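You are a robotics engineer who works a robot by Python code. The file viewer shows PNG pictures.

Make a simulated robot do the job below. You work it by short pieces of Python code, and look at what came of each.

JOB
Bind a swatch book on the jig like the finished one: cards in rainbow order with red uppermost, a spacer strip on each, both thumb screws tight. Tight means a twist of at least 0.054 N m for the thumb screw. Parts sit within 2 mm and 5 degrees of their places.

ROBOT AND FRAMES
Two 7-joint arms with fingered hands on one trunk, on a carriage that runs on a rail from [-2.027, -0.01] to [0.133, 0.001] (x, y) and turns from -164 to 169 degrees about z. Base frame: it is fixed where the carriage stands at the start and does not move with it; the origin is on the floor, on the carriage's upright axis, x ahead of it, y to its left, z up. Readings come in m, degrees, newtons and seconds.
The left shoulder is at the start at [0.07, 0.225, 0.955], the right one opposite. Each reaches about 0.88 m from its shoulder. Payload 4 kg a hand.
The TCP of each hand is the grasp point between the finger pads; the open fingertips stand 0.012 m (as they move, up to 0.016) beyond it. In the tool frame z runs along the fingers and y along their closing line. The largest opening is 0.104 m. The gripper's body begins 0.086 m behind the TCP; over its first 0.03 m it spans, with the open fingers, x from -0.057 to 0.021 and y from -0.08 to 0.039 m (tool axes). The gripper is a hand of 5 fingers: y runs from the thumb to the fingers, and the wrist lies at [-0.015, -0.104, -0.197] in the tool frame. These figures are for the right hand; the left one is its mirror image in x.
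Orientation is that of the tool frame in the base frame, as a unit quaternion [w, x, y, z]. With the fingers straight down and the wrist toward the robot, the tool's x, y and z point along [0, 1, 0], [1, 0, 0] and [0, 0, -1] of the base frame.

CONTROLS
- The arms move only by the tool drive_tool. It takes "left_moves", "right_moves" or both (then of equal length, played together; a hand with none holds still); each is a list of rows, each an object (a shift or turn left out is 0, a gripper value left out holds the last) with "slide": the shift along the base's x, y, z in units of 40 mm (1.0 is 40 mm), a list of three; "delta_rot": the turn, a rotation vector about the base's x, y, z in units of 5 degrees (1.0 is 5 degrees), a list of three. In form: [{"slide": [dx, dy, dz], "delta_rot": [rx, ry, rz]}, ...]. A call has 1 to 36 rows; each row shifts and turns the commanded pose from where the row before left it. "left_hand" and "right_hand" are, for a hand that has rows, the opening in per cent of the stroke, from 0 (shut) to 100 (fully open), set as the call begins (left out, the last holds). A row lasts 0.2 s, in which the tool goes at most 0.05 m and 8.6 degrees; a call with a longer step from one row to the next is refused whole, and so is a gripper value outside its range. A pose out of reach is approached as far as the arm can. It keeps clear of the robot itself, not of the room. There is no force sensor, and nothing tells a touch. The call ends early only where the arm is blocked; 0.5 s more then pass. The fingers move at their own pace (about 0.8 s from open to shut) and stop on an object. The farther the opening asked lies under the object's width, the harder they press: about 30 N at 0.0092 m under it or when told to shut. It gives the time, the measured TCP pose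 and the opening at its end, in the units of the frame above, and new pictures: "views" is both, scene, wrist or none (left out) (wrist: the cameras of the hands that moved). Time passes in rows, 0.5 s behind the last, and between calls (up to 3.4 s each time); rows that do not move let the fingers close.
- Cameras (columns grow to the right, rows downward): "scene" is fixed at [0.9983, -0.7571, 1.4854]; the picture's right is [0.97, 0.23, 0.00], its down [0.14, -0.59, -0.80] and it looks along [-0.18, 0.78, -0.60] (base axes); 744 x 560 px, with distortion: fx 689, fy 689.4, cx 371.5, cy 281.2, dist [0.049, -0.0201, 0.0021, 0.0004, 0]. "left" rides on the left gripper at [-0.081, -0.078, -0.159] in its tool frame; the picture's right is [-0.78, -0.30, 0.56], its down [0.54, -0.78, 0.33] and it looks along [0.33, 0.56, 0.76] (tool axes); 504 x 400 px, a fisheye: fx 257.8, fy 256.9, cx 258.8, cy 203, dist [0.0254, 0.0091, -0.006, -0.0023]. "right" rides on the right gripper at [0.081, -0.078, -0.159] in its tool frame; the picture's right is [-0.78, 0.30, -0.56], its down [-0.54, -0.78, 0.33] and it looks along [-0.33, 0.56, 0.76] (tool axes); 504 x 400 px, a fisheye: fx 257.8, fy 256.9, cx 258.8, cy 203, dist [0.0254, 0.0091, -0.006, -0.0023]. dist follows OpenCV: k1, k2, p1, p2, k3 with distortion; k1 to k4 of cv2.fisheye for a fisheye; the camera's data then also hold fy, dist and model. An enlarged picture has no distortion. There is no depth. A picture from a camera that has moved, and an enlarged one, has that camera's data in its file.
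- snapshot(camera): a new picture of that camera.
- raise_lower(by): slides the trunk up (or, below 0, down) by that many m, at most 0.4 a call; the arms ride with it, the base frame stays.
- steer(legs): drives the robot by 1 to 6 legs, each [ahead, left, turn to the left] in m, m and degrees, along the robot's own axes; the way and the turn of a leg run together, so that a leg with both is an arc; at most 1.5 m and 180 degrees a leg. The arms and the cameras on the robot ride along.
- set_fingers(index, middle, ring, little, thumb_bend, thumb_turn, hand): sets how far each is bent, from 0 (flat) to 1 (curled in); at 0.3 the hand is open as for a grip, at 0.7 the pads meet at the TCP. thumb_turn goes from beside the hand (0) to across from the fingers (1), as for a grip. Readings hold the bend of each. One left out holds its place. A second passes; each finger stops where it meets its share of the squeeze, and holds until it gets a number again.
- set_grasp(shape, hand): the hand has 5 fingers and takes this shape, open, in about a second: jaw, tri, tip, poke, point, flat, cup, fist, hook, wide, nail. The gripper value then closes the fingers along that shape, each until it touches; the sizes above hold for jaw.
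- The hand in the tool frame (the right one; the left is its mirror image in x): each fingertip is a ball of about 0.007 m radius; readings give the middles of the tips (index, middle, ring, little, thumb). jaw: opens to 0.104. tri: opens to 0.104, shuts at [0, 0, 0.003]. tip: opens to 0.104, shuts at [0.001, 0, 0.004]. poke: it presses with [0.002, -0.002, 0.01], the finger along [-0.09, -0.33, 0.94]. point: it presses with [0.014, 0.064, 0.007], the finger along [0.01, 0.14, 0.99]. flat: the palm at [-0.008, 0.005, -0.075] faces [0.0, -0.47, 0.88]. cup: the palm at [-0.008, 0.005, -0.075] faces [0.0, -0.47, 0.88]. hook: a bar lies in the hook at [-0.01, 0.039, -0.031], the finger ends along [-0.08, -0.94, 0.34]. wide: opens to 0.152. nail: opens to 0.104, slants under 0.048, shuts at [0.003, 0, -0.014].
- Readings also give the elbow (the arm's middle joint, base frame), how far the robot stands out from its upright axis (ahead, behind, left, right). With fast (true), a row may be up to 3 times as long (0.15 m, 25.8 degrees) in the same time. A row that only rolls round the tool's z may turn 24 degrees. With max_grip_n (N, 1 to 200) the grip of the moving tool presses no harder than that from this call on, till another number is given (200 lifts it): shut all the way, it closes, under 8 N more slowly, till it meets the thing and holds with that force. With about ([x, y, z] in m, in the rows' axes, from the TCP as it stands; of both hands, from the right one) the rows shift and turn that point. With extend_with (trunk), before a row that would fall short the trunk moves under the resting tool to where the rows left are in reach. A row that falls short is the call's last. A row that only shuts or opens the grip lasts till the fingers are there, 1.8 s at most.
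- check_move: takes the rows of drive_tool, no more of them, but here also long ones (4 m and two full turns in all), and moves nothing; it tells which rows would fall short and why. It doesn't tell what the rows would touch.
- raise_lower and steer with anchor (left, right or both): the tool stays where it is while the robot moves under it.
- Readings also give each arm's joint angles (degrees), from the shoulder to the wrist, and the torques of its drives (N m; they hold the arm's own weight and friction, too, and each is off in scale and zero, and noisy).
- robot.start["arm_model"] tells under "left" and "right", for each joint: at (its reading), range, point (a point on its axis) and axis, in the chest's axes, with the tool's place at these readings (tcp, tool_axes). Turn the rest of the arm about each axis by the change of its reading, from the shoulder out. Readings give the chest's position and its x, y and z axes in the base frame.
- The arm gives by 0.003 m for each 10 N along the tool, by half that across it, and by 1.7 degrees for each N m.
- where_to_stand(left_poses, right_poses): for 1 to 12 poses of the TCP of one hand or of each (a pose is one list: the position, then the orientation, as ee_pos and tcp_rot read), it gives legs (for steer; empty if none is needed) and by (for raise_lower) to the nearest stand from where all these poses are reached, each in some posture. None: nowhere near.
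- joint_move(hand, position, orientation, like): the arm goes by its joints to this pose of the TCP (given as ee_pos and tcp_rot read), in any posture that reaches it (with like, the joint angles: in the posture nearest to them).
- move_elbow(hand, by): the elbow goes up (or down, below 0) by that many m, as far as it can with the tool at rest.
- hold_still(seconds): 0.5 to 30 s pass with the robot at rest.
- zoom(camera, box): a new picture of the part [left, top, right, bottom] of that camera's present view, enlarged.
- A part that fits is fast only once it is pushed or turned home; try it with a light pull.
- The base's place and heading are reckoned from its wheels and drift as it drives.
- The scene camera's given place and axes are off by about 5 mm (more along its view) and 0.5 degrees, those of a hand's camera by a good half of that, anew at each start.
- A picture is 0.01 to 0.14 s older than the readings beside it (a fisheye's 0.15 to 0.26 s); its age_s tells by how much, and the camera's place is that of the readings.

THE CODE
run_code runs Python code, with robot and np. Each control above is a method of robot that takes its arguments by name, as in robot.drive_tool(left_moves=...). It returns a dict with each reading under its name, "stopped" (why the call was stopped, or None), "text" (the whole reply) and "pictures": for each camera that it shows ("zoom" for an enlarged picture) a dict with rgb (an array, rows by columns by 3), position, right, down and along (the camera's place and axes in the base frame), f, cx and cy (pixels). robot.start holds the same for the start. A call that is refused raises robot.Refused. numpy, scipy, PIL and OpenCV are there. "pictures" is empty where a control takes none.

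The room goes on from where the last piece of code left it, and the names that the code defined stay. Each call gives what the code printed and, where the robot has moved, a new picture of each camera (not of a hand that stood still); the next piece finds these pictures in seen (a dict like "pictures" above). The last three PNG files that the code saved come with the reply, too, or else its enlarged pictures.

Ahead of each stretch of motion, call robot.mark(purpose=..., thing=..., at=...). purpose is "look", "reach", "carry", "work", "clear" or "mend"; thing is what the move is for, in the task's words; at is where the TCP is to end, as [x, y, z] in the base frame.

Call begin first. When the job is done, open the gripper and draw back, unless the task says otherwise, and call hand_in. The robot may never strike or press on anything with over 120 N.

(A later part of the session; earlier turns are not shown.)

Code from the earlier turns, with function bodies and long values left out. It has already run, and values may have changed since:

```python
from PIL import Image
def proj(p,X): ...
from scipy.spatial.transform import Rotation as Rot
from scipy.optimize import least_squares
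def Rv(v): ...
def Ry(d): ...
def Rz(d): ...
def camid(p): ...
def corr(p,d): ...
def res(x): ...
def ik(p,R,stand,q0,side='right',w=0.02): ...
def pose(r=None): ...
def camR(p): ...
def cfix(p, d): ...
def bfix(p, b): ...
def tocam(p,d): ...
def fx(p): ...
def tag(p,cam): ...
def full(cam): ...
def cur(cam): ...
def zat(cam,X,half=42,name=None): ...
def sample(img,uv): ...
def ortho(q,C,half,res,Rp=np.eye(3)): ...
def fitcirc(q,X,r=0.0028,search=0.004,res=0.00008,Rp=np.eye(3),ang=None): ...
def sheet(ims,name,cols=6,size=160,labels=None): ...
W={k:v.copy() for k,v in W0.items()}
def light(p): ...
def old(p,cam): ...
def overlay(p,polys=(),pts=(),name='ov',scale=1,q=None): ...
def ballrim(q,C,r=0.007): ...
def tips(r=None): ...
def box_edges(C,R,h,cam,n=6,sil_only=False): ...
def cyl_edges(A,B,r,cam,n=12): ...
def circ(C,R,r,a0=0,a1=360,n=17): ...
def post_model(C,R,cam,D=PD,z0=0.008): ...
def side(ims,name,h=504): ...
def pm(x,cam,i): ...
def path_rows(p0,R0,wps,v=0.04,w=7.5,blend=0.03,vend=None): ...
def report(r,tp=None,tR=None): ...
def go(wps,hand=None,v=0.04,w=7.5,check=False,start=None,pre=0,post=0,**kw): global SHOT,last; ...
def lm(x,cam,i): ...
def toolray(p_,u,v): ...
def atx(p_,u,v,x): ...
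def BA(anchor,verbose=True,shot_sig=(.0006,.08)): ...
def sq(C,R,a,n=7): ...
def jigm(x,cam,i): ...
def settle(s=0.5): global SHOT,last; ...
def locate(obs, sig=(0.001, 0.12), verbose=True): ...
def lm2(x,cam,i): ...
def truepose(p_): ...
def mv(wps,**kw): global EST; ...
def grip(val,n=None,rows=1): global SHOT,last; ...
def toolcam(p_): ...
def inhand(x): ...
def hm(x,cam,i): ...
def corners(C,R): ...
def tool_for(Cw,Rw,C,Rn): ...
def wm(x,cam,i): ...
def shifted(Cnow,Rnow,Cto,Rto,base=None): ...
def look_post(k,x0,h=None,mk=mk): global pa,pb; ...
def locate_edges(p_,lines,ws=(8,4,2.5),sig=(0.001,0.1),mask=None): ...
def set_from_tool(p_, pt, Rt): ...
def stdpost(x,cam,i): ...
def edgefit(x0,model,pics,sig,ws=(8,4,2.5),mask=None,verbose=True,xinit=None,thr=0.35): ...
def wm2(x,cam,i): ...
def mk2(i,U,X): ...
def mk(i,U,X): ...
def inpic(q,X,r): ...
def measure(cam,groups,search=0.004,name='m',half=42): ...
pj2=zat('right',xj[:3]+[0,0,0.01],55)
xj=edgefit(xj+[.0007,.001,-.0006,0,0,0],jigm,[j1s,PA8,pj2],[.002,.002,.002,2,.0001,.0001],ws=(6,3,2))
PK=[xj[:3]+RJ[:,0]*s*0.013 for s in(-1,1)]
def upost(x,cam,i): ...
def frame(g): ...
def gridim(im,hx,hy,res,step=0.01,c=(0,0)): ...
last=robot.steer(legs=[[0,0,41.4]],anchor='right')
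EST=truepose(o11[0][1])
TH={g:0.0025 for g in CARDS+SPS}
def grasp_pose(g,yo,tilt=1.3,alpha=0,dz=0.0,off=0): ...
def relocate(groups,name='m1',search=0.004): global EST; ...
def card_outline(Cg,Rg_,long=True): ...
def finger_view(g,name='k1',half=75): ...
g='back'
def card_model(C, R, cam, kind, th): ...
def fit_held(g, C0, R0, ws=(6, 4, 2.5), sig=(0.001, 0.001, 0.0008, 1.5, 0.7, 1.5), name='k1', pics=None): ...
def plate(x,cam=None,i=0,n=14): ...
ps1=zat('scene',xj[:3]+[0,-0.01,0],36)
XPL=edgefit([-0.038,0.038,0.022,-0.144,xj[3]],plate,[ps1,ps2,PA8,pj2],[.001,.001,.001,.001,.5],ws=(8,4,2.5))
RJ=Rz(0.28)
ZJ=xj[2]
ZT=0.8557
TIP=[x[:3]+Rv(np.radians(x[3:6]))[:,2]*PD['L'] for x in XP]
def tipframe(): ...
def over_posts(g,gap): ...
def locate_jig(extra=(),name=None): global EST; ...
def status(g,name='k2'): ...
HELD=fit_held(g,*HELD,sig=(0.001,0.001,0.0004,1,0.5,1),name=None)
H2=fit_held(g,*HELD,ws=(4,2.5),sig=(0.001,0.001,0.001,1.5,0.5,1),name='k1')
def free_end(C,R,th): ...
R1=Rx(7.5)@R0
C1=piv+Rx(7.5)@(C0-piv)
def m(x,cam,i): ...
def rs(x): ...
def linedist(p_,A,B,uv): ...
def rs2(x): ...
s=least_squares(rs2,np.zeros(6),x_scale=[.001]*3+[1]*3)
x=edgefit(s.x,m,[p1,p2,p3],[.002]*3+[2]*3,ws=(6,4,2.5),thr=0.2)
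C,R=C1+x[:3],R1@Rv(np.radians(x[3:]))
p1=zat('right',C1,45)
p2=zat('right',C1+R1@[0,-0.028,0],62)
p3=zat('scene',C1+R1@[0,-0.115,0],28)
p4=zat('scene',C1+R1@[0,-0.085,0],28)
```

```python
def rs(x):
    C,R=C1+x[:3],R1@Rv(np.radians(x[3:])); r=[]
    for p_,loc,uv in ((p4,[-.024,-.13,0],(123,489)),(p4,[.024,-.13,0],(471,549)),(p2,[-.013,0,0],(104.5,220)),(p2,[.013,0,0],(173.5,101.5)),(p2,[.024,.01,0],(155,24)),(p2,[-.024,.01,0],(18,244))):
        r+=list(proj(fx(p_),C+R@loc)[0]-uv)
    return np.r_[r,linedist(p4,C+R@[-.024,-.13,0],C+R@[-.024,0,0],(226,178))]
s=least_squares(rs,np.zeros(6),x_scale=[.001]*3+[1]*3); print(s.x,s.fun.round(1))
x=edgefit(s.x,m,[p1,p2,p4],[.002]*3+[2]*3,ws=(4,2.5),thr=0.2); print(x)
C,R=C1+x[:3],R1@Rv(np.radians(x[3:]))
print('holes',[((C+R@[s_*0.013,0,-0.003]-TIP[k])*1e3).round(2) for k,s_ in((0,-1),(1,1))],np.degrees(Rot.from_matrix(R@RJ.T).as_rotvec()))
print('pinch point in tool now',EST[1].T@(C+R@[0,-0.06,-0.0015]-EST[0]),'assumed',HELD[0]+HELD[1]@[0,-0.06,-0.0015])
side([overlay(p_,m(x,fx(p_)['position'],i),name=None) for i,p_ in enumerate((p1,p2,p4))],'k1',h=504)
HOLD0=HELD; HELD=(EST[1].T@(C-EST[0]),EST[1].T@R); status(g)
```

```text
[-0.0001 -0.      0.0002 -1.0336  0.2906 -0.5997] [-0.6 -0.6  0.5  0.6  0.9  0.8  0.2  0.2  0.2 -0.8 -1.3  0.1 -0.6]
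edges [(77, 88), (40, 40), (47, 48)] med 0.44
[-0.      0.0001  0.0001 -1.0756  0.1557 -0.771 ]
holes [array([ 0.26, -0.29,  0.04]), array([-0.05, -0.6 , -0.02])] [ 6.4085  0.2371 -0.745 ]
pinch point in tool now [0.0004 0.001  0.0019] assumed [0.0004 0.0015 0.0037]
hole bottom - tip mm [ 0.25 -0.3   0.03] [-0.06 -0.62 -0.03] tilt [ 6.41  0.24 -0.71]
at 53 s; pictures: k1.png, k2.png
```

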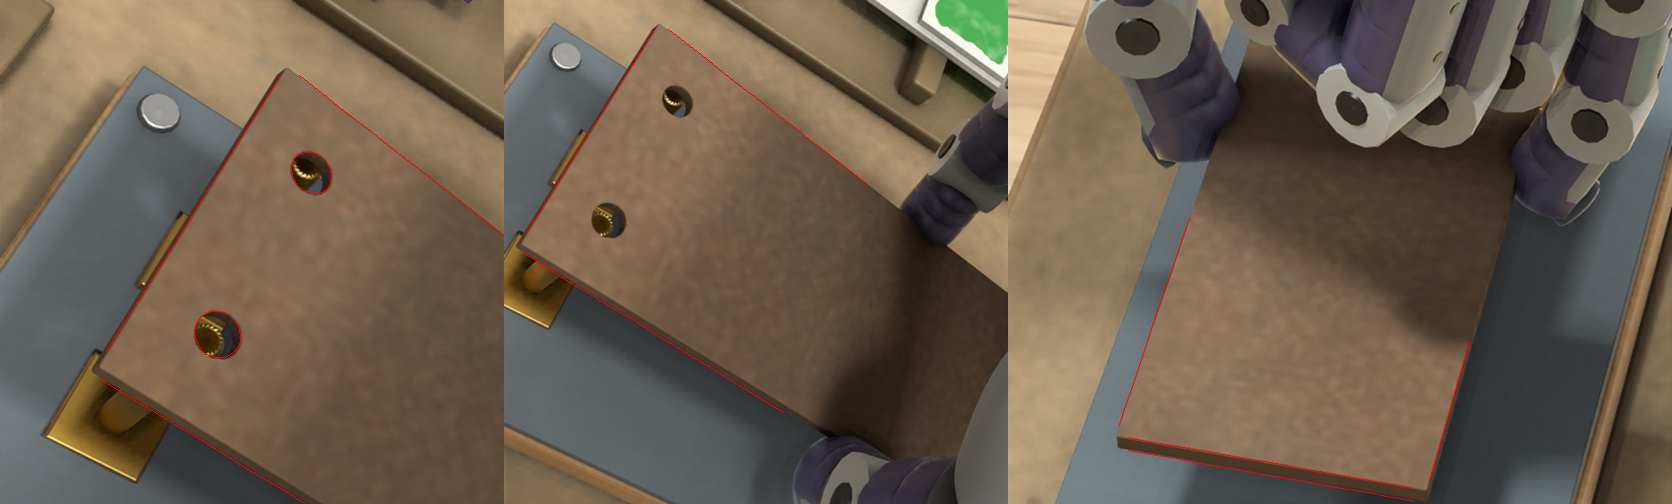

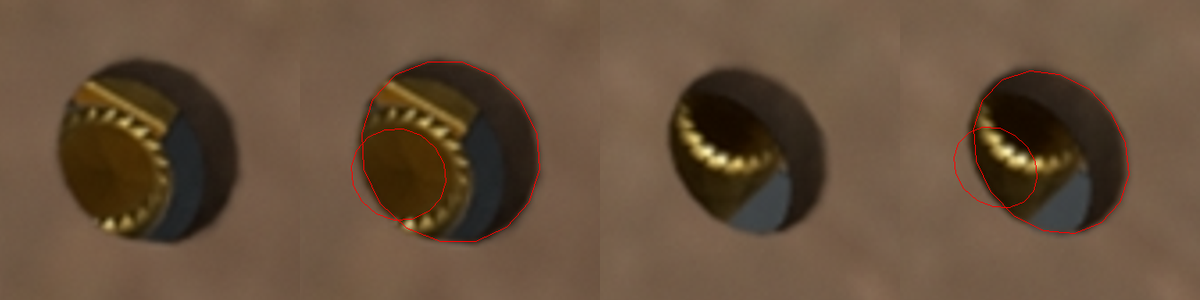

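```python
def fit_held2(g,C0,R0,ws=(8,4,2.5),sig=(0.0015,0.0015,0.002,2,1.5,2),name='k1'):
    # stereo fit in the world, needs the shot located; C0,R0 in the tool frame
    kind='sp' if g.startswith('sp') else ('cover' if g in('front','back') else 'card'); th=TH[g]
    pt,Rt=EST; C1,R1=pt+Rt@C0,Rt@R0
    p1=zat('right',C1,45); ps_=[p1]
    if kind!='sp': ps_+=[zat('right',C1+R1@[0,-0.028,0],62),zat('scene',C1+R1@[0,-0.10,0],28)]
    else: ps_+=[zat('scene',C1+R1@[0,-0.006,0],26)]
    q=fx(p1); hs=[fitcirc(q,C1+R1@[s*0.013,0,0],0.0029,0.004,Rp=R1) for s in(-1,1)]
    d=R1.T@(hs[1][0]-hs[0][0]); xi=np.r_[R1.T@((hs[0][0]+hs[1][0])/2-C1),0,0,np.degrees(np.arctan2(d[1],d[0]))]
    def P_(x): return C1+R1@x[:3],R1@Rv(np.radians(x[3:]))
    def m(x,cam,i):
        C,R=P_(x); L=card_model(C,R,cam,kind,th)
        if kind=='sp':
            def seg(a,b,n): return C+np.linspace(a,b,n)@R.T
            return L if i==0 else [seg([-.021,-.01,0],[.021,-.01,0],16),seg([-.021,-.01,-th],[.021,-.01,-th],16),seg([-.024,-.0098,-.0004],[-.024,-.0098,-th+.0004],3),seg([.024,-.0098,-.0004],[.024,-.0098,-th+.0004],3)]
        return L if i==0 else (L[2:] if i==1 else free_end(C,R,th))
    x=edgefit(np.zeros(6),m,ps_,sig,ws=ws,xinit=xi,thr=0.2)
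    print('held: pitch seen',round(np.linalg.norm(d)*1e3,2),'shift mm',(x[:3]*1e3).round(2),'deg',x[3:].round(2))
    if name: side([overlay(p_,m(x,fx(p_)['position'],i),name=None) for i,p_ in enumerate(ps_)],name,h=480)
    C,R=P_(x); return Rt.T@(C-pt),Rt.T@R
def card_model(C,R,cam,kind,th):
    out=[circ(C+R@[s*0.013,0,0],R,0.00293,0,345,24) for s in(-1,1)]
    def seg(a,b,n): return C+np.linspace(a,b,n)@R.T
    if kind=='sp': out+=[seg([-.020,.01,0],[.022,.01,0],12),seg([-.012,-.01,0],[.022,-.01,0],10)]
    else: out+=[seg([-.022,.01,0],[.022,.01,0],12),seg([.024,.008,0],[.024,-.042,0],14),seg([-.024,.008,-th],[-.024,-.012 if kind=='card' else -.045,-th],10)]
    return out
robot.mark(purpose='mend',thing='back cover',at=[0.845,-0.029,0.862])
tp,tR=over_posts(g,0.002)
mv([(EST[0]+[0,0,0.003],None,0.003),(tp,tR,0.003)],post=1); settle()
locate_jig(); HELD=fit_held2(g,*HELD); status(g)
```

```text
t54.3 pos [ 0.8455 -0.028   0.8632] err mm [0.9 1.  2.1] deg [ 0.46 -0.36 -0.16] w 0.0431 stopped None 
 q [107.6, 123.4, -78.0, 115.0, -123.7, 100.0, -133.7] chest z 0.9549 tips [0.0003, 0.0277, 0.0039] [0.0002, -0.0294, 0.0028]
edges [(66, 80), (39, 80), (48, 48), (48, 48), (48, 48)] med 0.26
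n 10 refine [-0.17  0.06  0.07] [ 0.   -0.01 -0.06] true-est mm [0.2 0.6 0.7] [ 0.45 -0.17  0.01] true-read [-0.7 -0.6 -1.3]
edges [(76, 84), (36, 36), (32, 48)] med 0.32
held: pitch seen 24.88 shift mm [-0.01 -0.1  -6.84] deg [-6.58  0.06  0.01]
hole bottom - tip mm [ 0.41  0.21 -3.75] [ 0.1   0.22 -3.64] tilt [-6.14 -0.14  0.01]
at 55 s; pictures: scene, right, k1.png, k2.png
```

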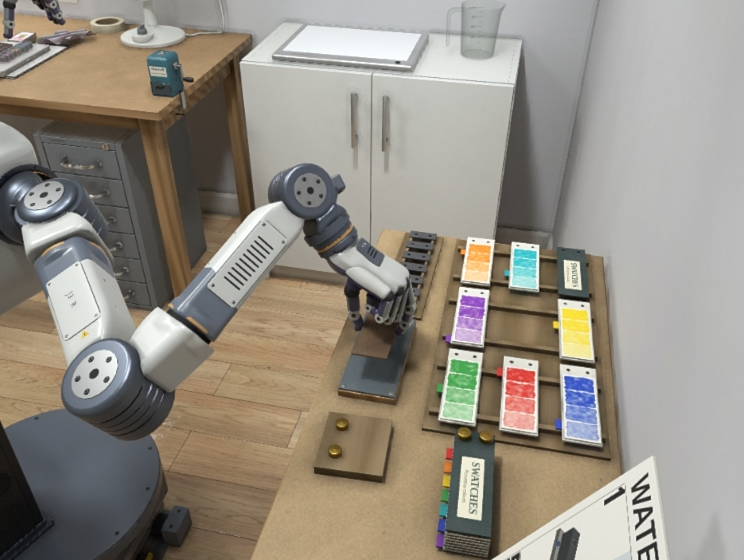

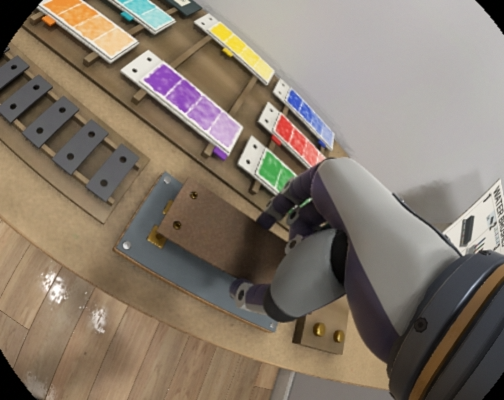

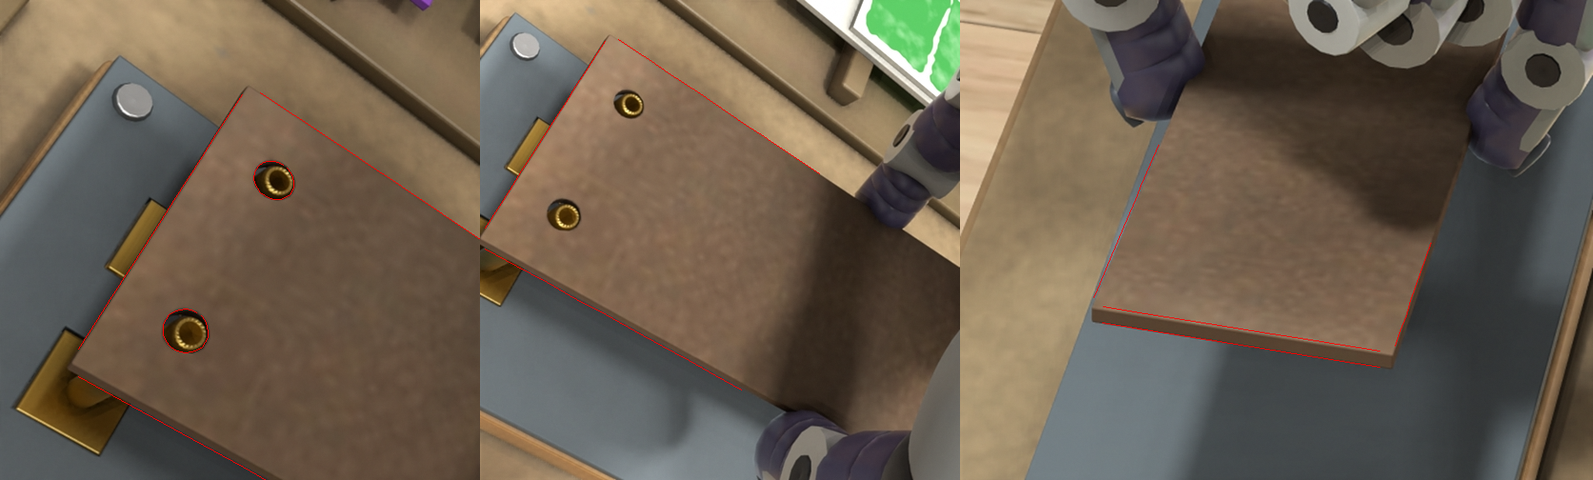

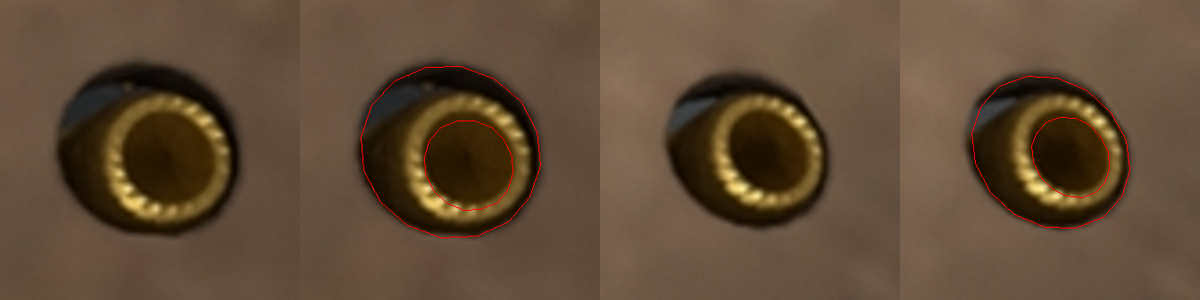

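```python
robot.mark(purpose='carry',thing='back cover',at=[0.845,-0.029,0.828])
tp1,tR=over_posts(g,-0.008); zend=ZJ+0.0132
mv([(tp1,tR,0.003),(np.r_[tp1[:2],zend],tR,0.005)],post=1); settle()
locate_jig(); HELD=fit_held2(g,*HELD); status(g)
```

```text
t57.1 pos [ 0.845  -0.0279  0.8291] err mm [0.5 1.5 0.6] deg [-0.04 -0.19 -0.21] w 0.0437 stopped None 
 q [111.0, 128.7, -84.3, 116.1, -123.1, 92.1, -131.8] chest z 0.9557 tips [0.0003, 0.0277, 0.0039] [0.0002, -0.0294, 0.0028]
edges [(63, 80), (36, 80), (48, 48), (48, 48), (48, 48)] med 0.29
n 10 refine [ 0.08 -0.12 -0.06] [0.01 0.   0.05] true-est mm [ 0.1  0.3 -0.2] [-0.12  0.12 -0.15] true-read [-0.3 -1.  -0.9]
edges [(64, 84), (35, 36), (47, 48)] med 0.37
held: pitch seen 26.14 shift mm [-0.04 -0.28 -1.  ] deg [-0.24  0.11  0.47]
hole bottom - tip mm [  0.38  -0.06 -31.85] [  0.08   0.08 -31.9 ] tilt [-0.35  0.23  0.32]
at 58 s; pictures: scene, right, k1.png, k2.png
```

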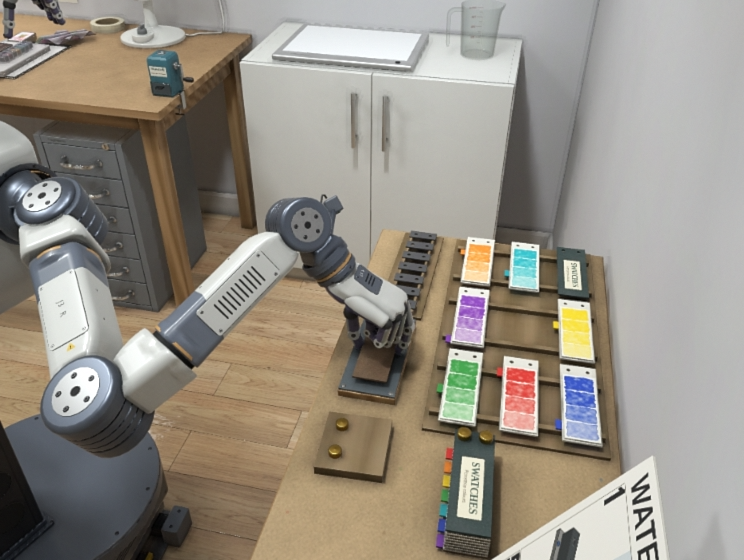

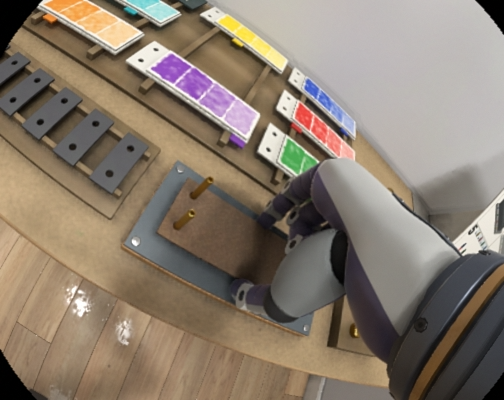

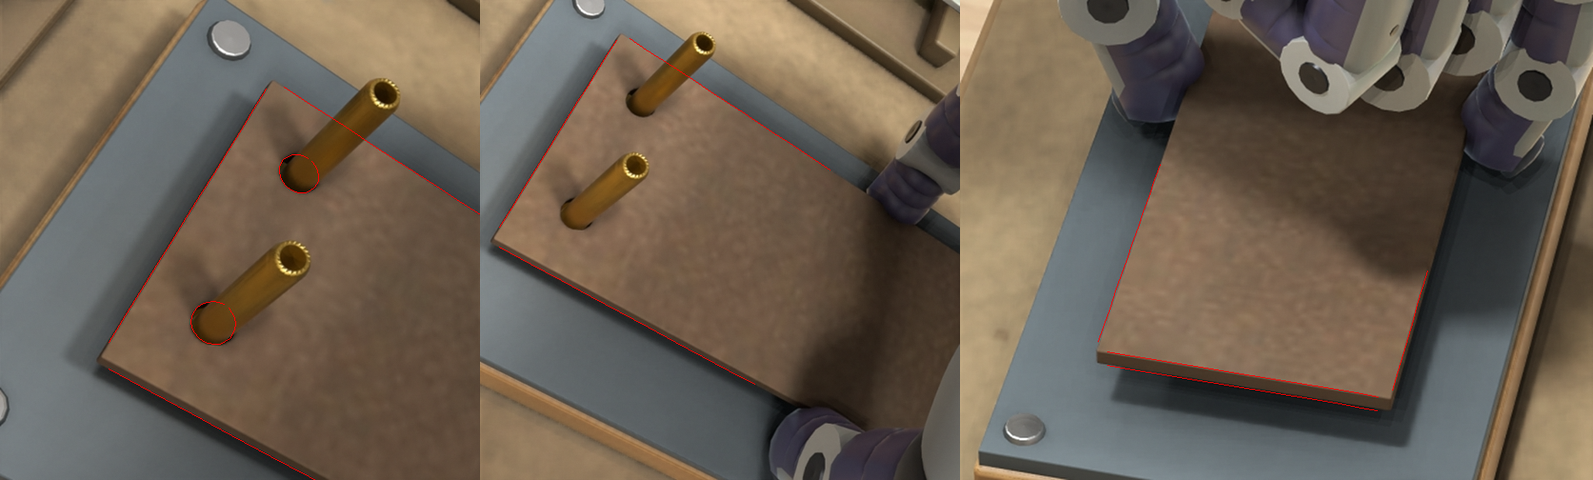

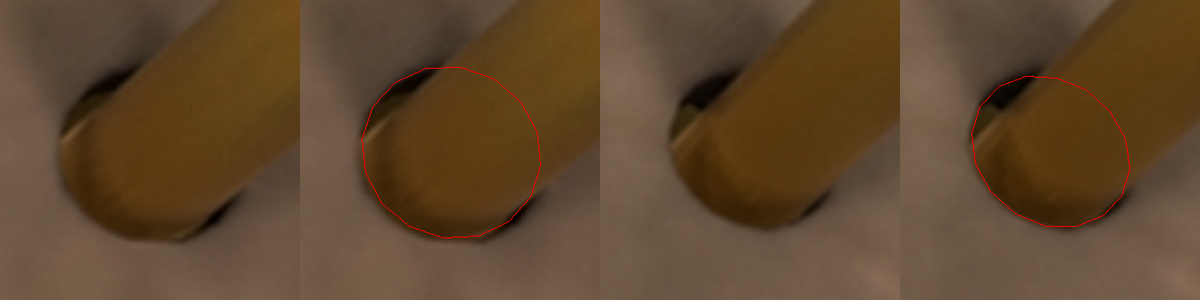

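```python
PINW=np.array([0.0004,0.0008,0.0033])
YO=dict(violet=-0.0635,blue=-0.0635,cyan=-0.0635,green=-0.055,yellow=-0.0735,orange=-0.0635,red=-0.0635,front=-0.060,back=-0.060)
robot.mark(purpose='clear',thing='back cover',at=(EST[0]+[0,0,0.03]).round(4).tolist())
mv([(EST[0]+[0,0,0.02],None,0.01)],hand=57,pre=1)
g='violet'; tg,Rg=grasp_pose(g,YO[g])
robot.mark(purpose='reach',thing='violet card',at=tg.round(4).tolist())
mv([(EST[0]+[0.02,0,0.03],None),(tg+[-0.025,-0.025,0.05],Rg),(tg+[0,0,0.018],Rg,0.015)],post=1); settle()
relocate(['violet','yellow','cyan','orange','front','sp2','sp3']); finger_view(g)
zat('scene',xj[:3]+[0,-0.04,0.01],52,'k2');
```

```text
t59.4 pos [ 0.8464 -0.0282  0.8486] err mm [1.7 0.9 0.3] deg [ 0.16 -0.39  0.02] w 0.0588 stopped None 
 q [110.8, 126.9, -80.7, 115.2, -121.8, 95.2, -132.7] chest z 0.9526 tips [-0.0006, 0.0347, 0.0038] [0.0002, -0.0372, 0.0027]
t61.4 pos [0.9661 0.0802 0.838 ] err mm [1.3 1.2 0.3] deg [-0.1  -0.24 -0.06] w 0.0588 stopped None 
 q [105.0, 103.2, -87.0, 87.5, -124.3, 82.7, -130.3] chest z 0.9518 tips [-0.0001, 0.0369, 0.004] [0.0002, -0.0372, 0.0027]
shot corr world mm [-0.27 -2.04  0.4 ] deg [-0.1   0.02  0.01] rms 0.57
n 10 true-est mm [0.  0.8 0.7] [-0.07 -0.05 -0.03] true-read [-1.2 -0.1  0.4]
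at 62 s; pictures: scene, right, m1.png, k1.png, k2.png
```

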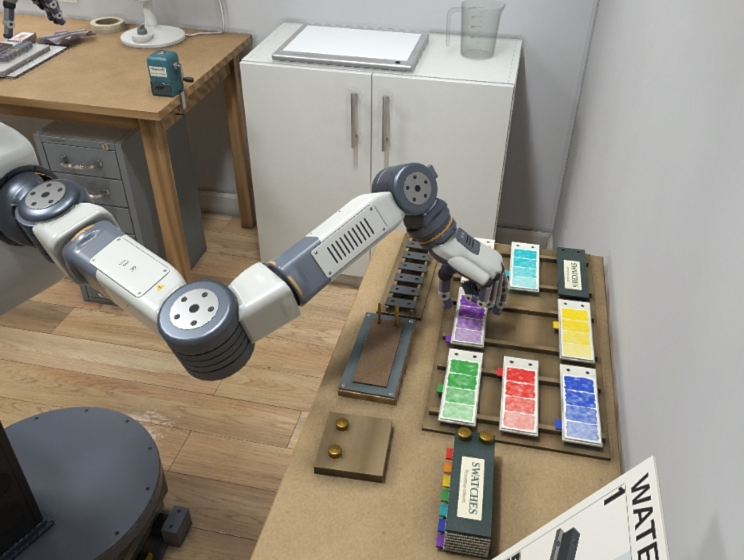

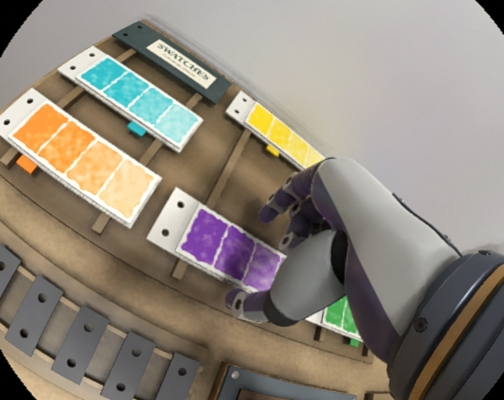

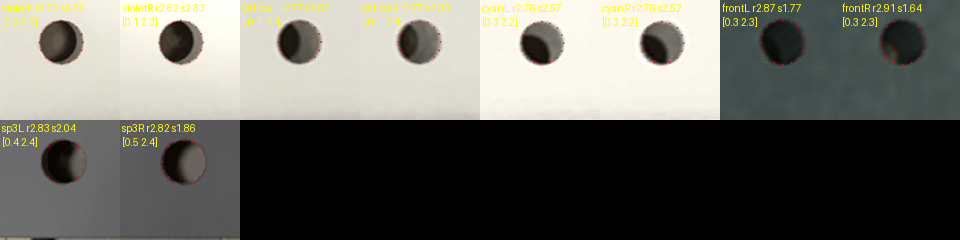

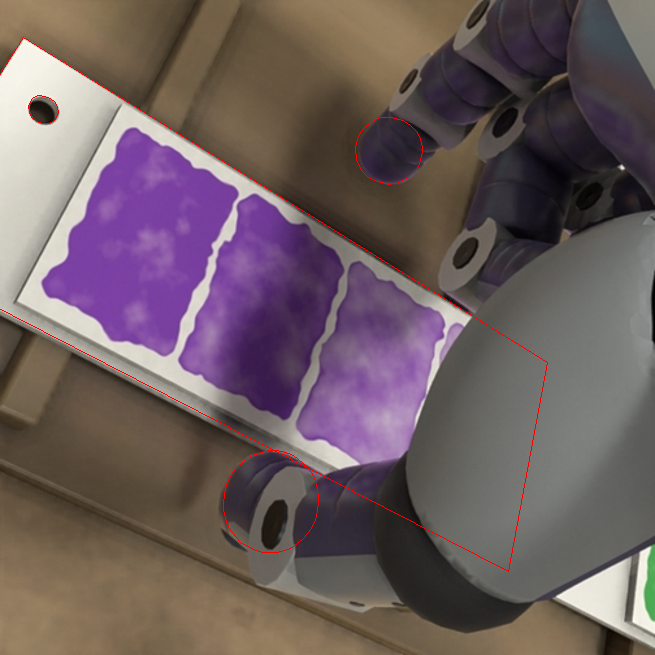

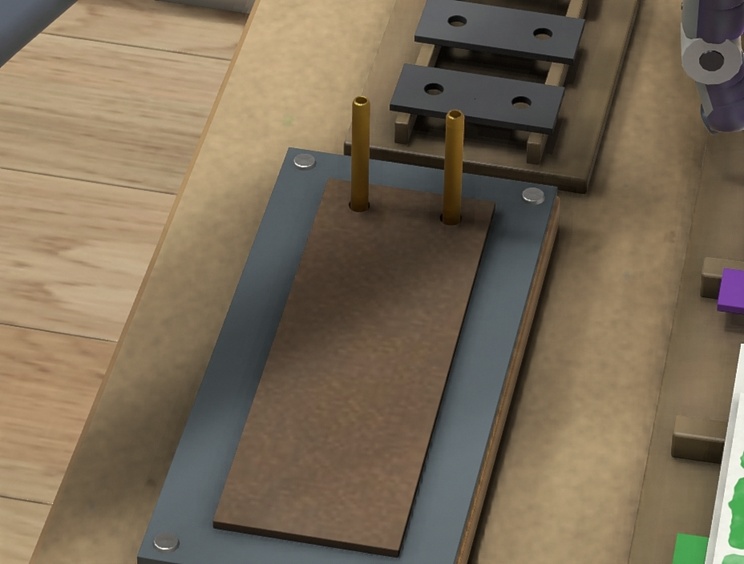

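```python
def tip_model(x,cam,i):
    T_=np.r_[x[:2],ZT]; R=np.eye(3); l=T_-cam; a=np.degrees(np.arctan2(l[1],l[0]))
    return [circ(T_,R,x[2],0,345,24),circ(T_,R,x[3],a-70,a+70,10)]+cyl_edges(T_-[0,0,0.0075],T_-[0,0,0.0035],0.0025,cam,5)
TR=[0.0015,0.0020]
def measure_tips(pic=None,update=True,name='k3',ws=(6,3,2),sig=0.001,ZL=None):
    global TIP
    p_=pic or zat('scene',np.r_[xj[:2],ZT-0.012],24); out=[]; L=[]
    for k in(0,1):
        Xn,rr,s,vis=fitcirc(fx(p_),np.r_[TIP[k][:2],ZT],TR[0],0.002)
        x=edgefit(np.r_[Xn[:2],TR],tip_model,[p_],[sig,sig,0.00003,0.00003],ws=ws[1:],verbose=False,thr=0.2); out.append(np.r_[x[:2],ZT]); L+=tip_model(x,fx(p_)['position'],0)
    print('tips vs pockets mm',[((RJ.T@(out[k]-PK[k]))[:2]*1e3).round(2) for k in(0,1)],'moved',[((out[k]-TIP[k])[:2]*1e3).round(2) for k in(0,1)])
    if name: overlay(p_,L,name=name)
    if update: TIP=out
def level(n): return ZJ+0.003+0.0025*n   # top face after n cards and spacers
def placed(g,ztop,name='k2'):
    th=TH[g]; C0=np.r_[xj[:2],ztop]; sp=g.startswith('sp')
    ps_=[zat('scene',C0+[0,0,0.008],26)]+([] if sp else [zat('scene',C0+[0,-0.11,0],28)])
    def m(x,cam,i):
        C,R=C0+[x[0],x[1],x[2]],RJ@Rz(x[3])
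        def seg(a,b,n): return C+np.linspace(a,b,n)@R.T
        if i==1: return free_end(C,R,th)[:1]+free_end(C,R,th)[2:]
        y1=-0.009 if sp else -0.03
        L=[seg([-.023,.01,0],[-.019,.01,0],3),seg([-.008,.01,0],[.004,.01,0],6),seg([.016,.01,0],[.023,.01,0],4),seg([-.024,.009,0],[-.024,-.011 if not sp else -.009,0],8),seg([.024,.009,0],[.024,y1,0],8)]
        L+=[circ(C+R@[s*0.013,0,0],R,0.00293,215,345,8) for s in(-1,1)]
        if sp: L+=[seg([-.022,-.01,0],[.022,-.01,0],12)]
        return L
    best=None
    x=edgefit(np.zeros(4),m,ps_,[.001,.001,.0002,1.5],ws=(18,10,5,2.5) if not sp else (6,4,2.5),thr=0.2)
    print('placed',g,'shift mm',(x[:3]*1e3).round(2),'yaw',x[3].round(2),'centre shift',((x[:2]+(Rz(x[3])@[0,-0.06*(not sp),0])[:2]-[0,-0.06*(not sp)])*1e3).round(2))
    if name: side([overlay(p_,m(x,fx(p_)['position'],i),name=None) for i,p_ in enumerate(ps_)],name,h=500)
    return x
measure_tips(ps1,update=False,name=None)
measure_tips(); placed('back',level(0))
```

```text
tips vs pockets mm [array([-0.03, -0.49]), array([ 0.27, -0.54])] moved [array([ 0.15, -0.48]), array([ 0.14, -0.48])]
tips vs pockets mm [array([-0.01, -0.45]), array([ 0.17, -0.46])] moved [array([ 0.17, -0.44]), array([ 0.03, -0.39])]
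edges [(45, 45), (34, 34)] med 0.28
placed back shift mm [-0.12 -0.12 -0.11] yaw 0.57 centre shift [ 0.48 -0.11]
at 62 s; pictures: k3.png, k2.png
```

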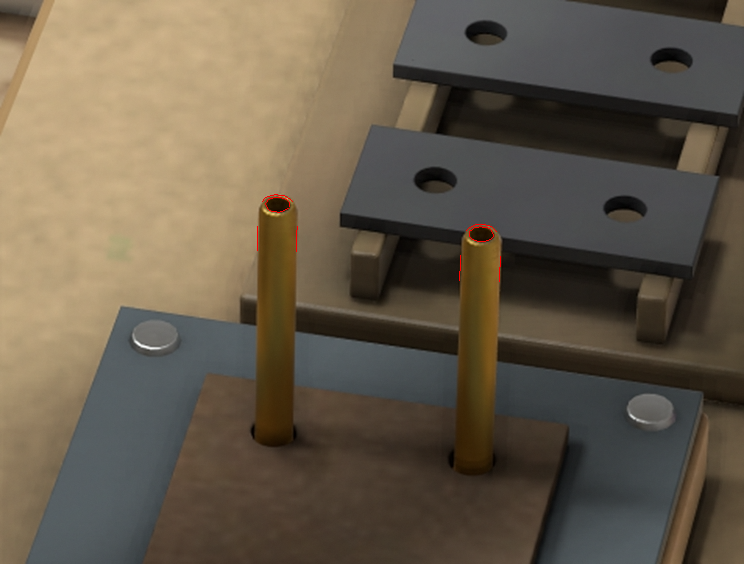

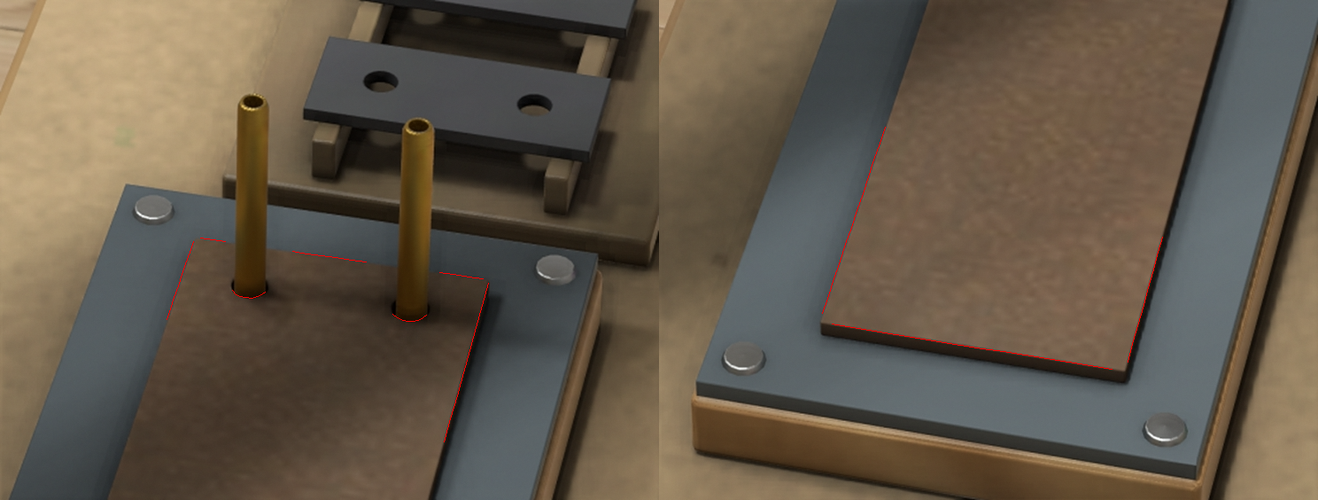

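```python
def tm2(x,cam,i):
    T_=x[:3]; R=np.eye(3); l=T_-cam; a=np.degrees(np.arctan2(l[1],l[0]))
    return [circ(T_,R,x[3],0,345,24),circ(T_,R,x[4],a-70,a+70,10)]+cyl_edges(T_-[0,0,0.012],T_-[0,0,0.004],0.0025,cam,8)
ims=[]
for k in(0,1):
    x=edgefit(np.r_[TIP[k],.0015,.002],tm2,[ps1,pj2],[.001,.001,.001,.0001,.0001],ws=(5,3,2),thr=0.2); print(x[2],RJ.T@(x[:3]-PK[k])*1e3,x[3:]*1e3)
    for p_ in(ps1,pj2):
        u,v=proj(fx(p_),x[:3])[0]; ims.append(overlay(p_,tm2(x,fx(p_)['position'],0),name=None,scale=5).crop([int(t*5) for t in(u-30,v-30,u+30,v+30)]))
side(ims,'k1',h=300)
```

```text
edges [(50, 50), (50, 50)] med 0.25
0.8554923490956555 [-0.0945 -0.2308 40.2288] [1.4994 1.7409]
edges [(50, 50), (50, 50)] med 0.26
0.8554640703565061 [ 0.2107 -0.2775 40.2005] [1.4851 1.7517]
at 62 s; pictures: k1.png
```

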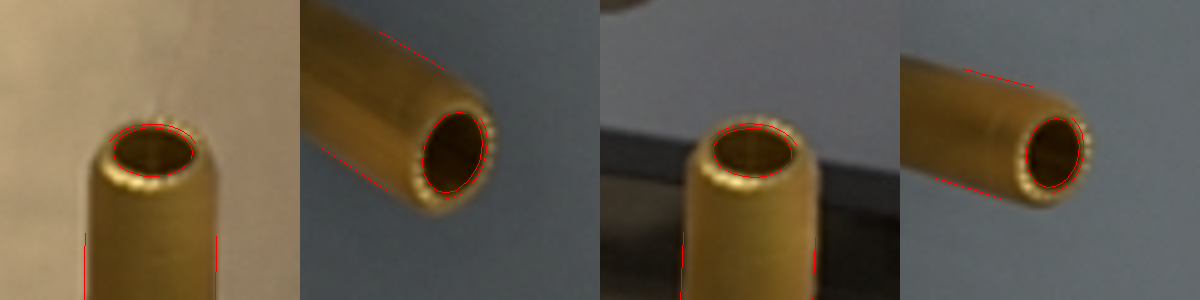

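```python
ZT=0.85548
def tip_model(x,cam,i):
    T_=np.r_[x[:2],ZT]; return [circ(T_,np.eye(3),x[2],0,345,24)]+(cyl_edges(T_-[0,0,0.0075],T_-[0,0,0.004],0.00245,cam,5) if TUBE else [])
TUBE=True
measure_tips(name=None)
def pick(g,tg,Rg,n=7.5):
    global HELD
    mv([(tg+[0,0,0.011],Rg,0.007),(tg,Rg,0.006)],post=1)
    grip(0,n)
    Cg,Rg_=frame(g); HELD=(Rg.T@(Cg-tg),Rg.T@Rg_)
def carry(g,gap=0.005,lab=None):
    global HELD
    tp,tR=over_posts(g,gap); p0=EST[0]; zt=tp[2]+0.014
    robot.mark(purpose='carry',thing=lab or g+' card',at=(tp-[0,0,0.03]).round(4).tolist())
    d=tp-p0; d[2]=0; u=d/np.linalg.norm(d); L=np.linalg.norm(d)
    a=p0+[0,0,0.014]; b=np.r_[(p0+u*min(0.025,L*0.3))[:2],zt]; c=np.r_[(tp-u*min(0.02,L*0.25))[:2],zt]
    mv([(a,None,0.009),(b,None,0.025),(c,tR),(tp+[0,0,0.005],tR,0.015),(tp,tR,0.006)],post=1); settle()
    locate_jig(); HELD=fit_held2(g,*HELD); return status(g)
pick(g,tg,Rg); carry(g)
```

```text
tips vs pockets mm [array([-0.07, -0.15]), array([ 0.1 , -0.18])] moved [array([-0.07,  0.3 ]), array([-0.06,  0.28])]
t63.1 pos [0.9647 0.0773 0.8192] err mm [-0.1 -1.7 -0.5] deg [-0.17 -0.32 -0.22] w 0.0588 stopped None 
 q [103.5, 104.4, -88.9, 88.5, -124.1, 79.8, -128.5] chest z 0.9518 tips [-0.0001, 0.0369, 0.004] [0.0002, -0.0372, 0.0027]
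t64.2 pos [0.9647 0.0775 0.8194] err mm [-0.1 -1.5 -0.3] deg [-0.17 -0.32 -0.22] w 0.0438 stopped None 
 q [103.5, 104.4, -88.9, 88.5, -124.1, 79.8, -128.5] chest z 0.9518 tips [0.0001, 0.028, 0.0044] [0.0007, -0.0307, 0.0028]
t66.6 pos [ 0.8456 -0.0327  0.8647] err mm [ 0.8  0.2 -0.3] deg [-0.08 -0.24  0.03] w 0.0428 stopped None 
 q [111.9, 126.7, -78.5, 115.0, -121.9, 97.2, -134.0] chest z 0.9551 tips [0.0001, 0.028, 0.0044] [-0.0004, -0.0306, 0.0031]
edges [(72, 80), (45, 80), (48, 48), (48, 48), (48, 48)] med 0.32
n 10 refine [-0.11 -0.05 -0.16] [ 0.04 -0.03 -0.02] true-est mm [-0.3 -1.9 -0.3] [-0.07  0.05  0.08] true-read [-0.9 -1.9  0.1]
edges [(80, 84), (36, 36), (38, 48)] med 0.28
held: pitch seen 26.17 shift mm [-0.52  0.85 -0.03] deg [ 0.22 -0.47  0.13]
hole bottom - tip mm [-0.78 -1.09  4.46] [-0.96 -1.01  4.64] tilt [ 0.15 -0.41  0.21]
at 67 s; pictures: scene, right, k1.png, k2.png
```

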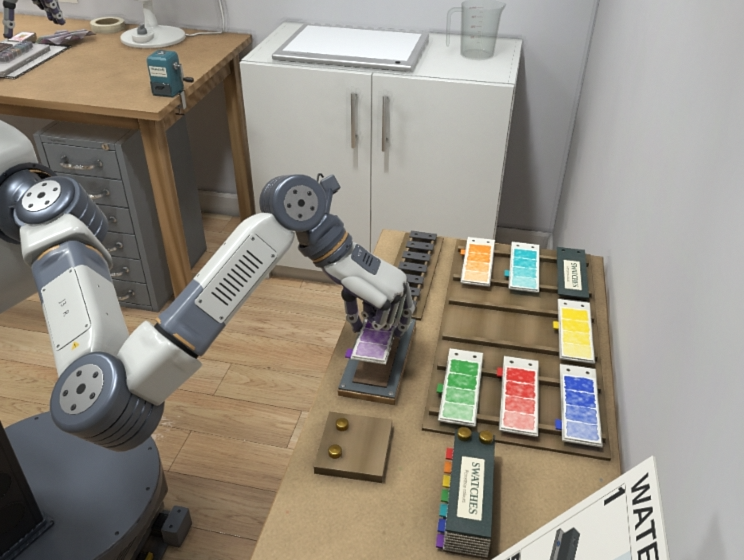

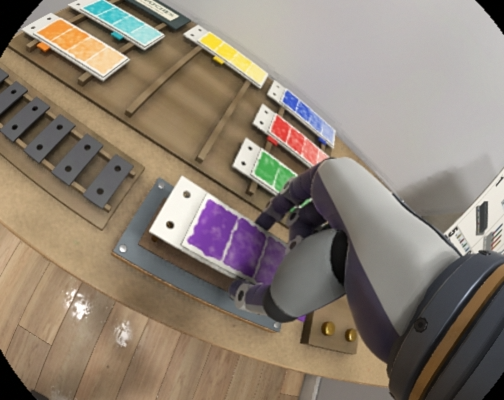

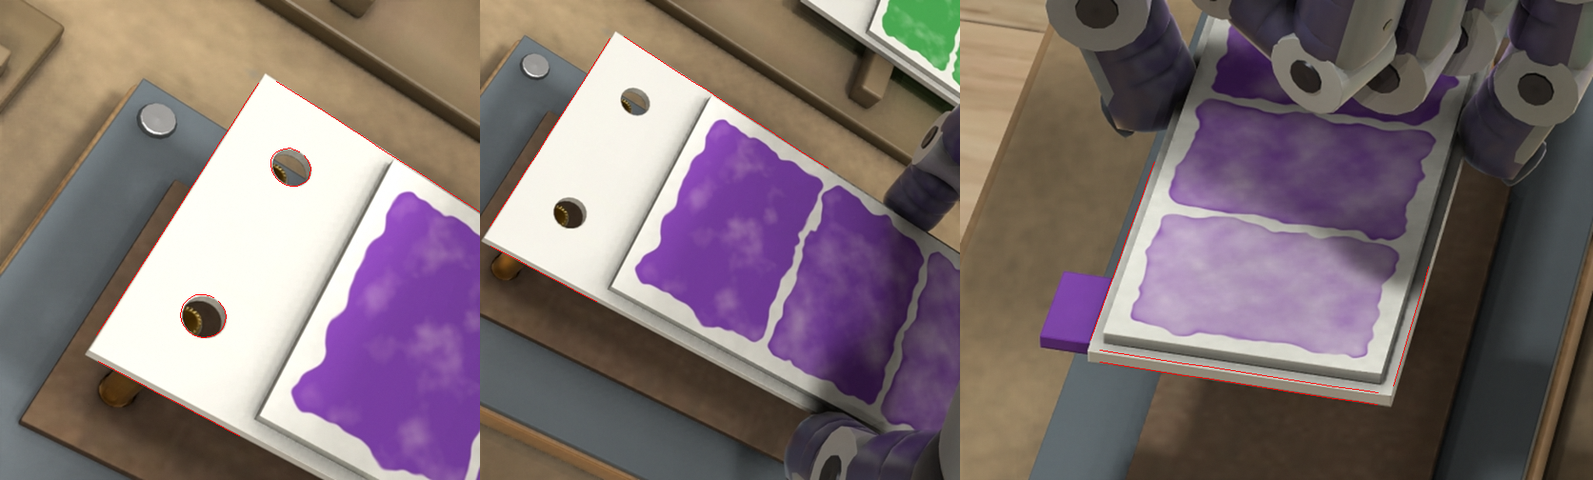

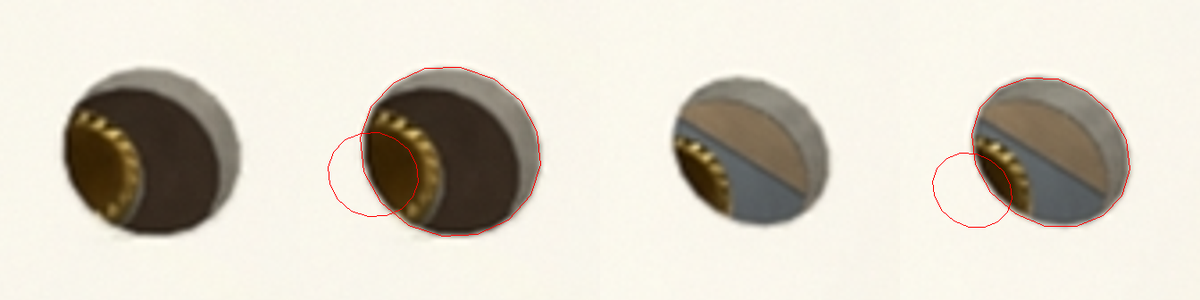

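```python
def approach(g,gap=0.0012):
    global HELD
    tp,tR=over_posts(g,gap)
    mv([(tp,tR,0.003)],post=1); settle()
    locate_jig(); HELD=fit_held2(g,*HELD,ws=(5,2.5)); return status(g)
approach(g)
```

```text
t67.9 pos [ 0.8464 -0.0333  0.861 ] err mm [ 1.2  0.4 -0.5] deg [ 0.14 -0.22 -0.33] w 0.0428 stopped None 
 q [111.6, 126.5, -79.0, 114.8, -122.0, 97.3, -133.2] chest z 0.9551 tips [0.0001, 0.028, 0.0044] [-0.0004, -0.0306, 0.0031]
edges [(76, 80), (44, 80), (48, 48), (48, 48), (48, 48)] med 0.28
n 10 refine [-0.21  0.01 -0.07] [ 0.01 -0.04 -0.03] true-est mm [ 0.2  0.1 -0.5] [ 0.08 -0.   -0.28] true-read [-1.  -0.3 -0.1]
edges [(79, 84), (36, 36), (40, 48)] med 0.31
held: pitch seen 26.06 shift mm [-0.14  0.06  0.42] deg [ 0.07  0.37 -0.02]
hole bottom - tip mm [0.41 0.3  1.26] [0.24 0.15 1.09] tilt [ 0.16  0.37 -0.3 ]
at 68 s; pictures: scene, right, k1.png, k2.png
```

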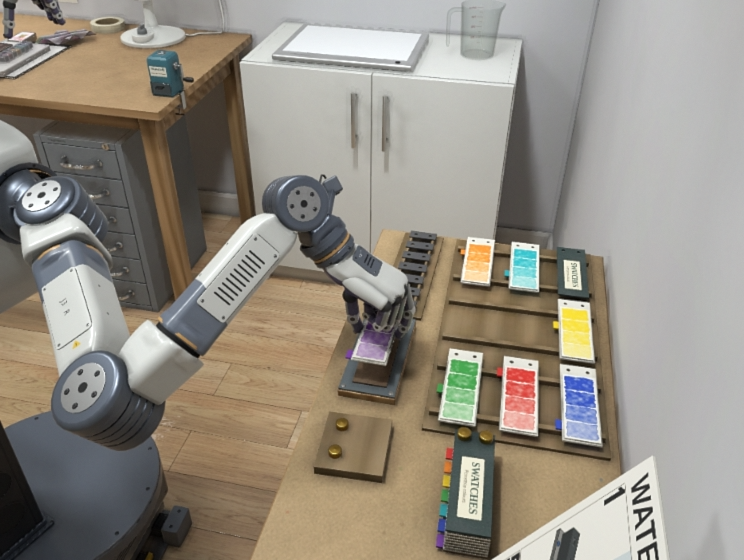

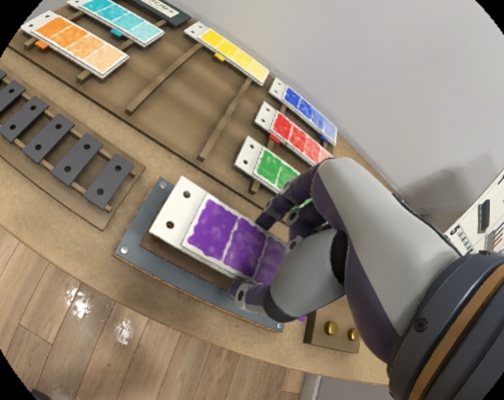

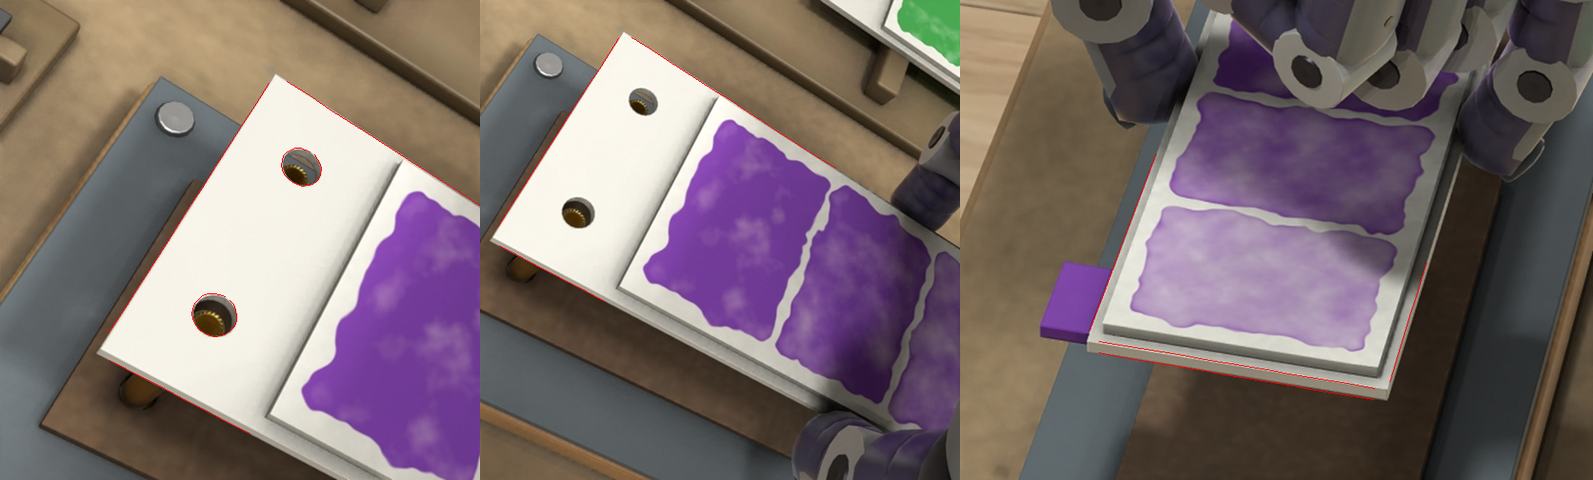

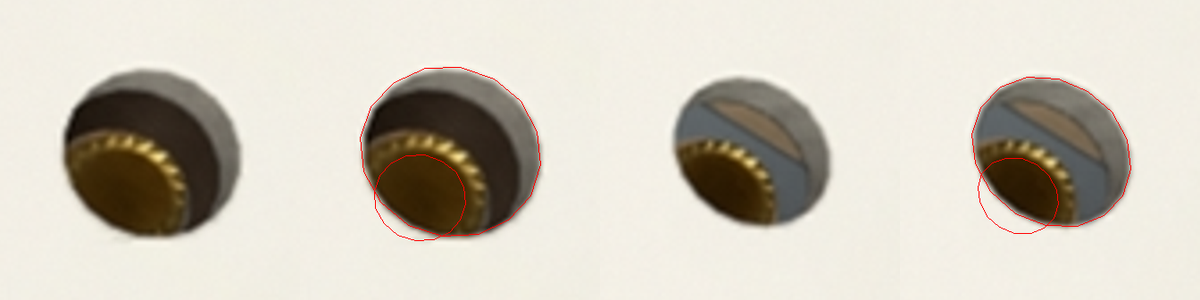

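```python
def offs(g):
    C=EST[0]+EST[1]@HELD[0]; R=EST[1]@HELD[1]; return C+R@[0,0,-TH[g]]-tipframe()[0]
def engage(g,depth=0.0045,gain=0.6,bias=(0,0)):
    global H2
    d=offs(g); p0=EST[0]-np.r_[d[:2]*gain,0]+[bias[0],bias[1],0]
    mv([(p0-[0,0,max(d[2]-0.0005,0.0001)],None,0.001),(p0-[0,0,d[2]+0.0015],None,0.0012),(p0-[0,0,d[2]+depth],None,0.002)],post=1); settle()
    locate_jig(); H2=fit_held2(g,*HELD,ws=(8,4,2.5)); status(g)
engage(g)
```

```text
t69.6 pos [ 0.8463 -0.0326  0.8549] err mm [ 1.1  1.1 -0.4] deg [-0.03 -0.14 -0.05] w 0.0428 stopped None 
 q [111.5, 127.0, -80.0, 115.2, -122.2, 96.4, -132.8] chest z 0.9551 tips [0.0001, 0.028, 0.0044] [-0.0004, -0.0306, 0.0031]
edges [(72, 80), (40, 80), (48, 48), (48, 48), (48, 48)] med 0.35
n 10 refine [-0.47  0.06  0.18] [ 0.01 -0.05 -0.11] true-est mm [ 0.3  0.4 -0.5] [-0.03 -0.01  0.07] true-read [-1.1 -0.8 -0.3]
edges [(79, 84), (36, 36), (45, 48)] med 0.26
held: pitch seen 26.09 shift mm [-0.37  0.02  0.87] deg [0.34 0.56 0.05]
hole bottom - tip mm [ 0.43  0.57 -4.91] [ 0.26  0.45 -5.07] tilt [ 0.12  0.36 -0.23]
at 70 s; pictures: scene, right, k1.png, k2.png
```

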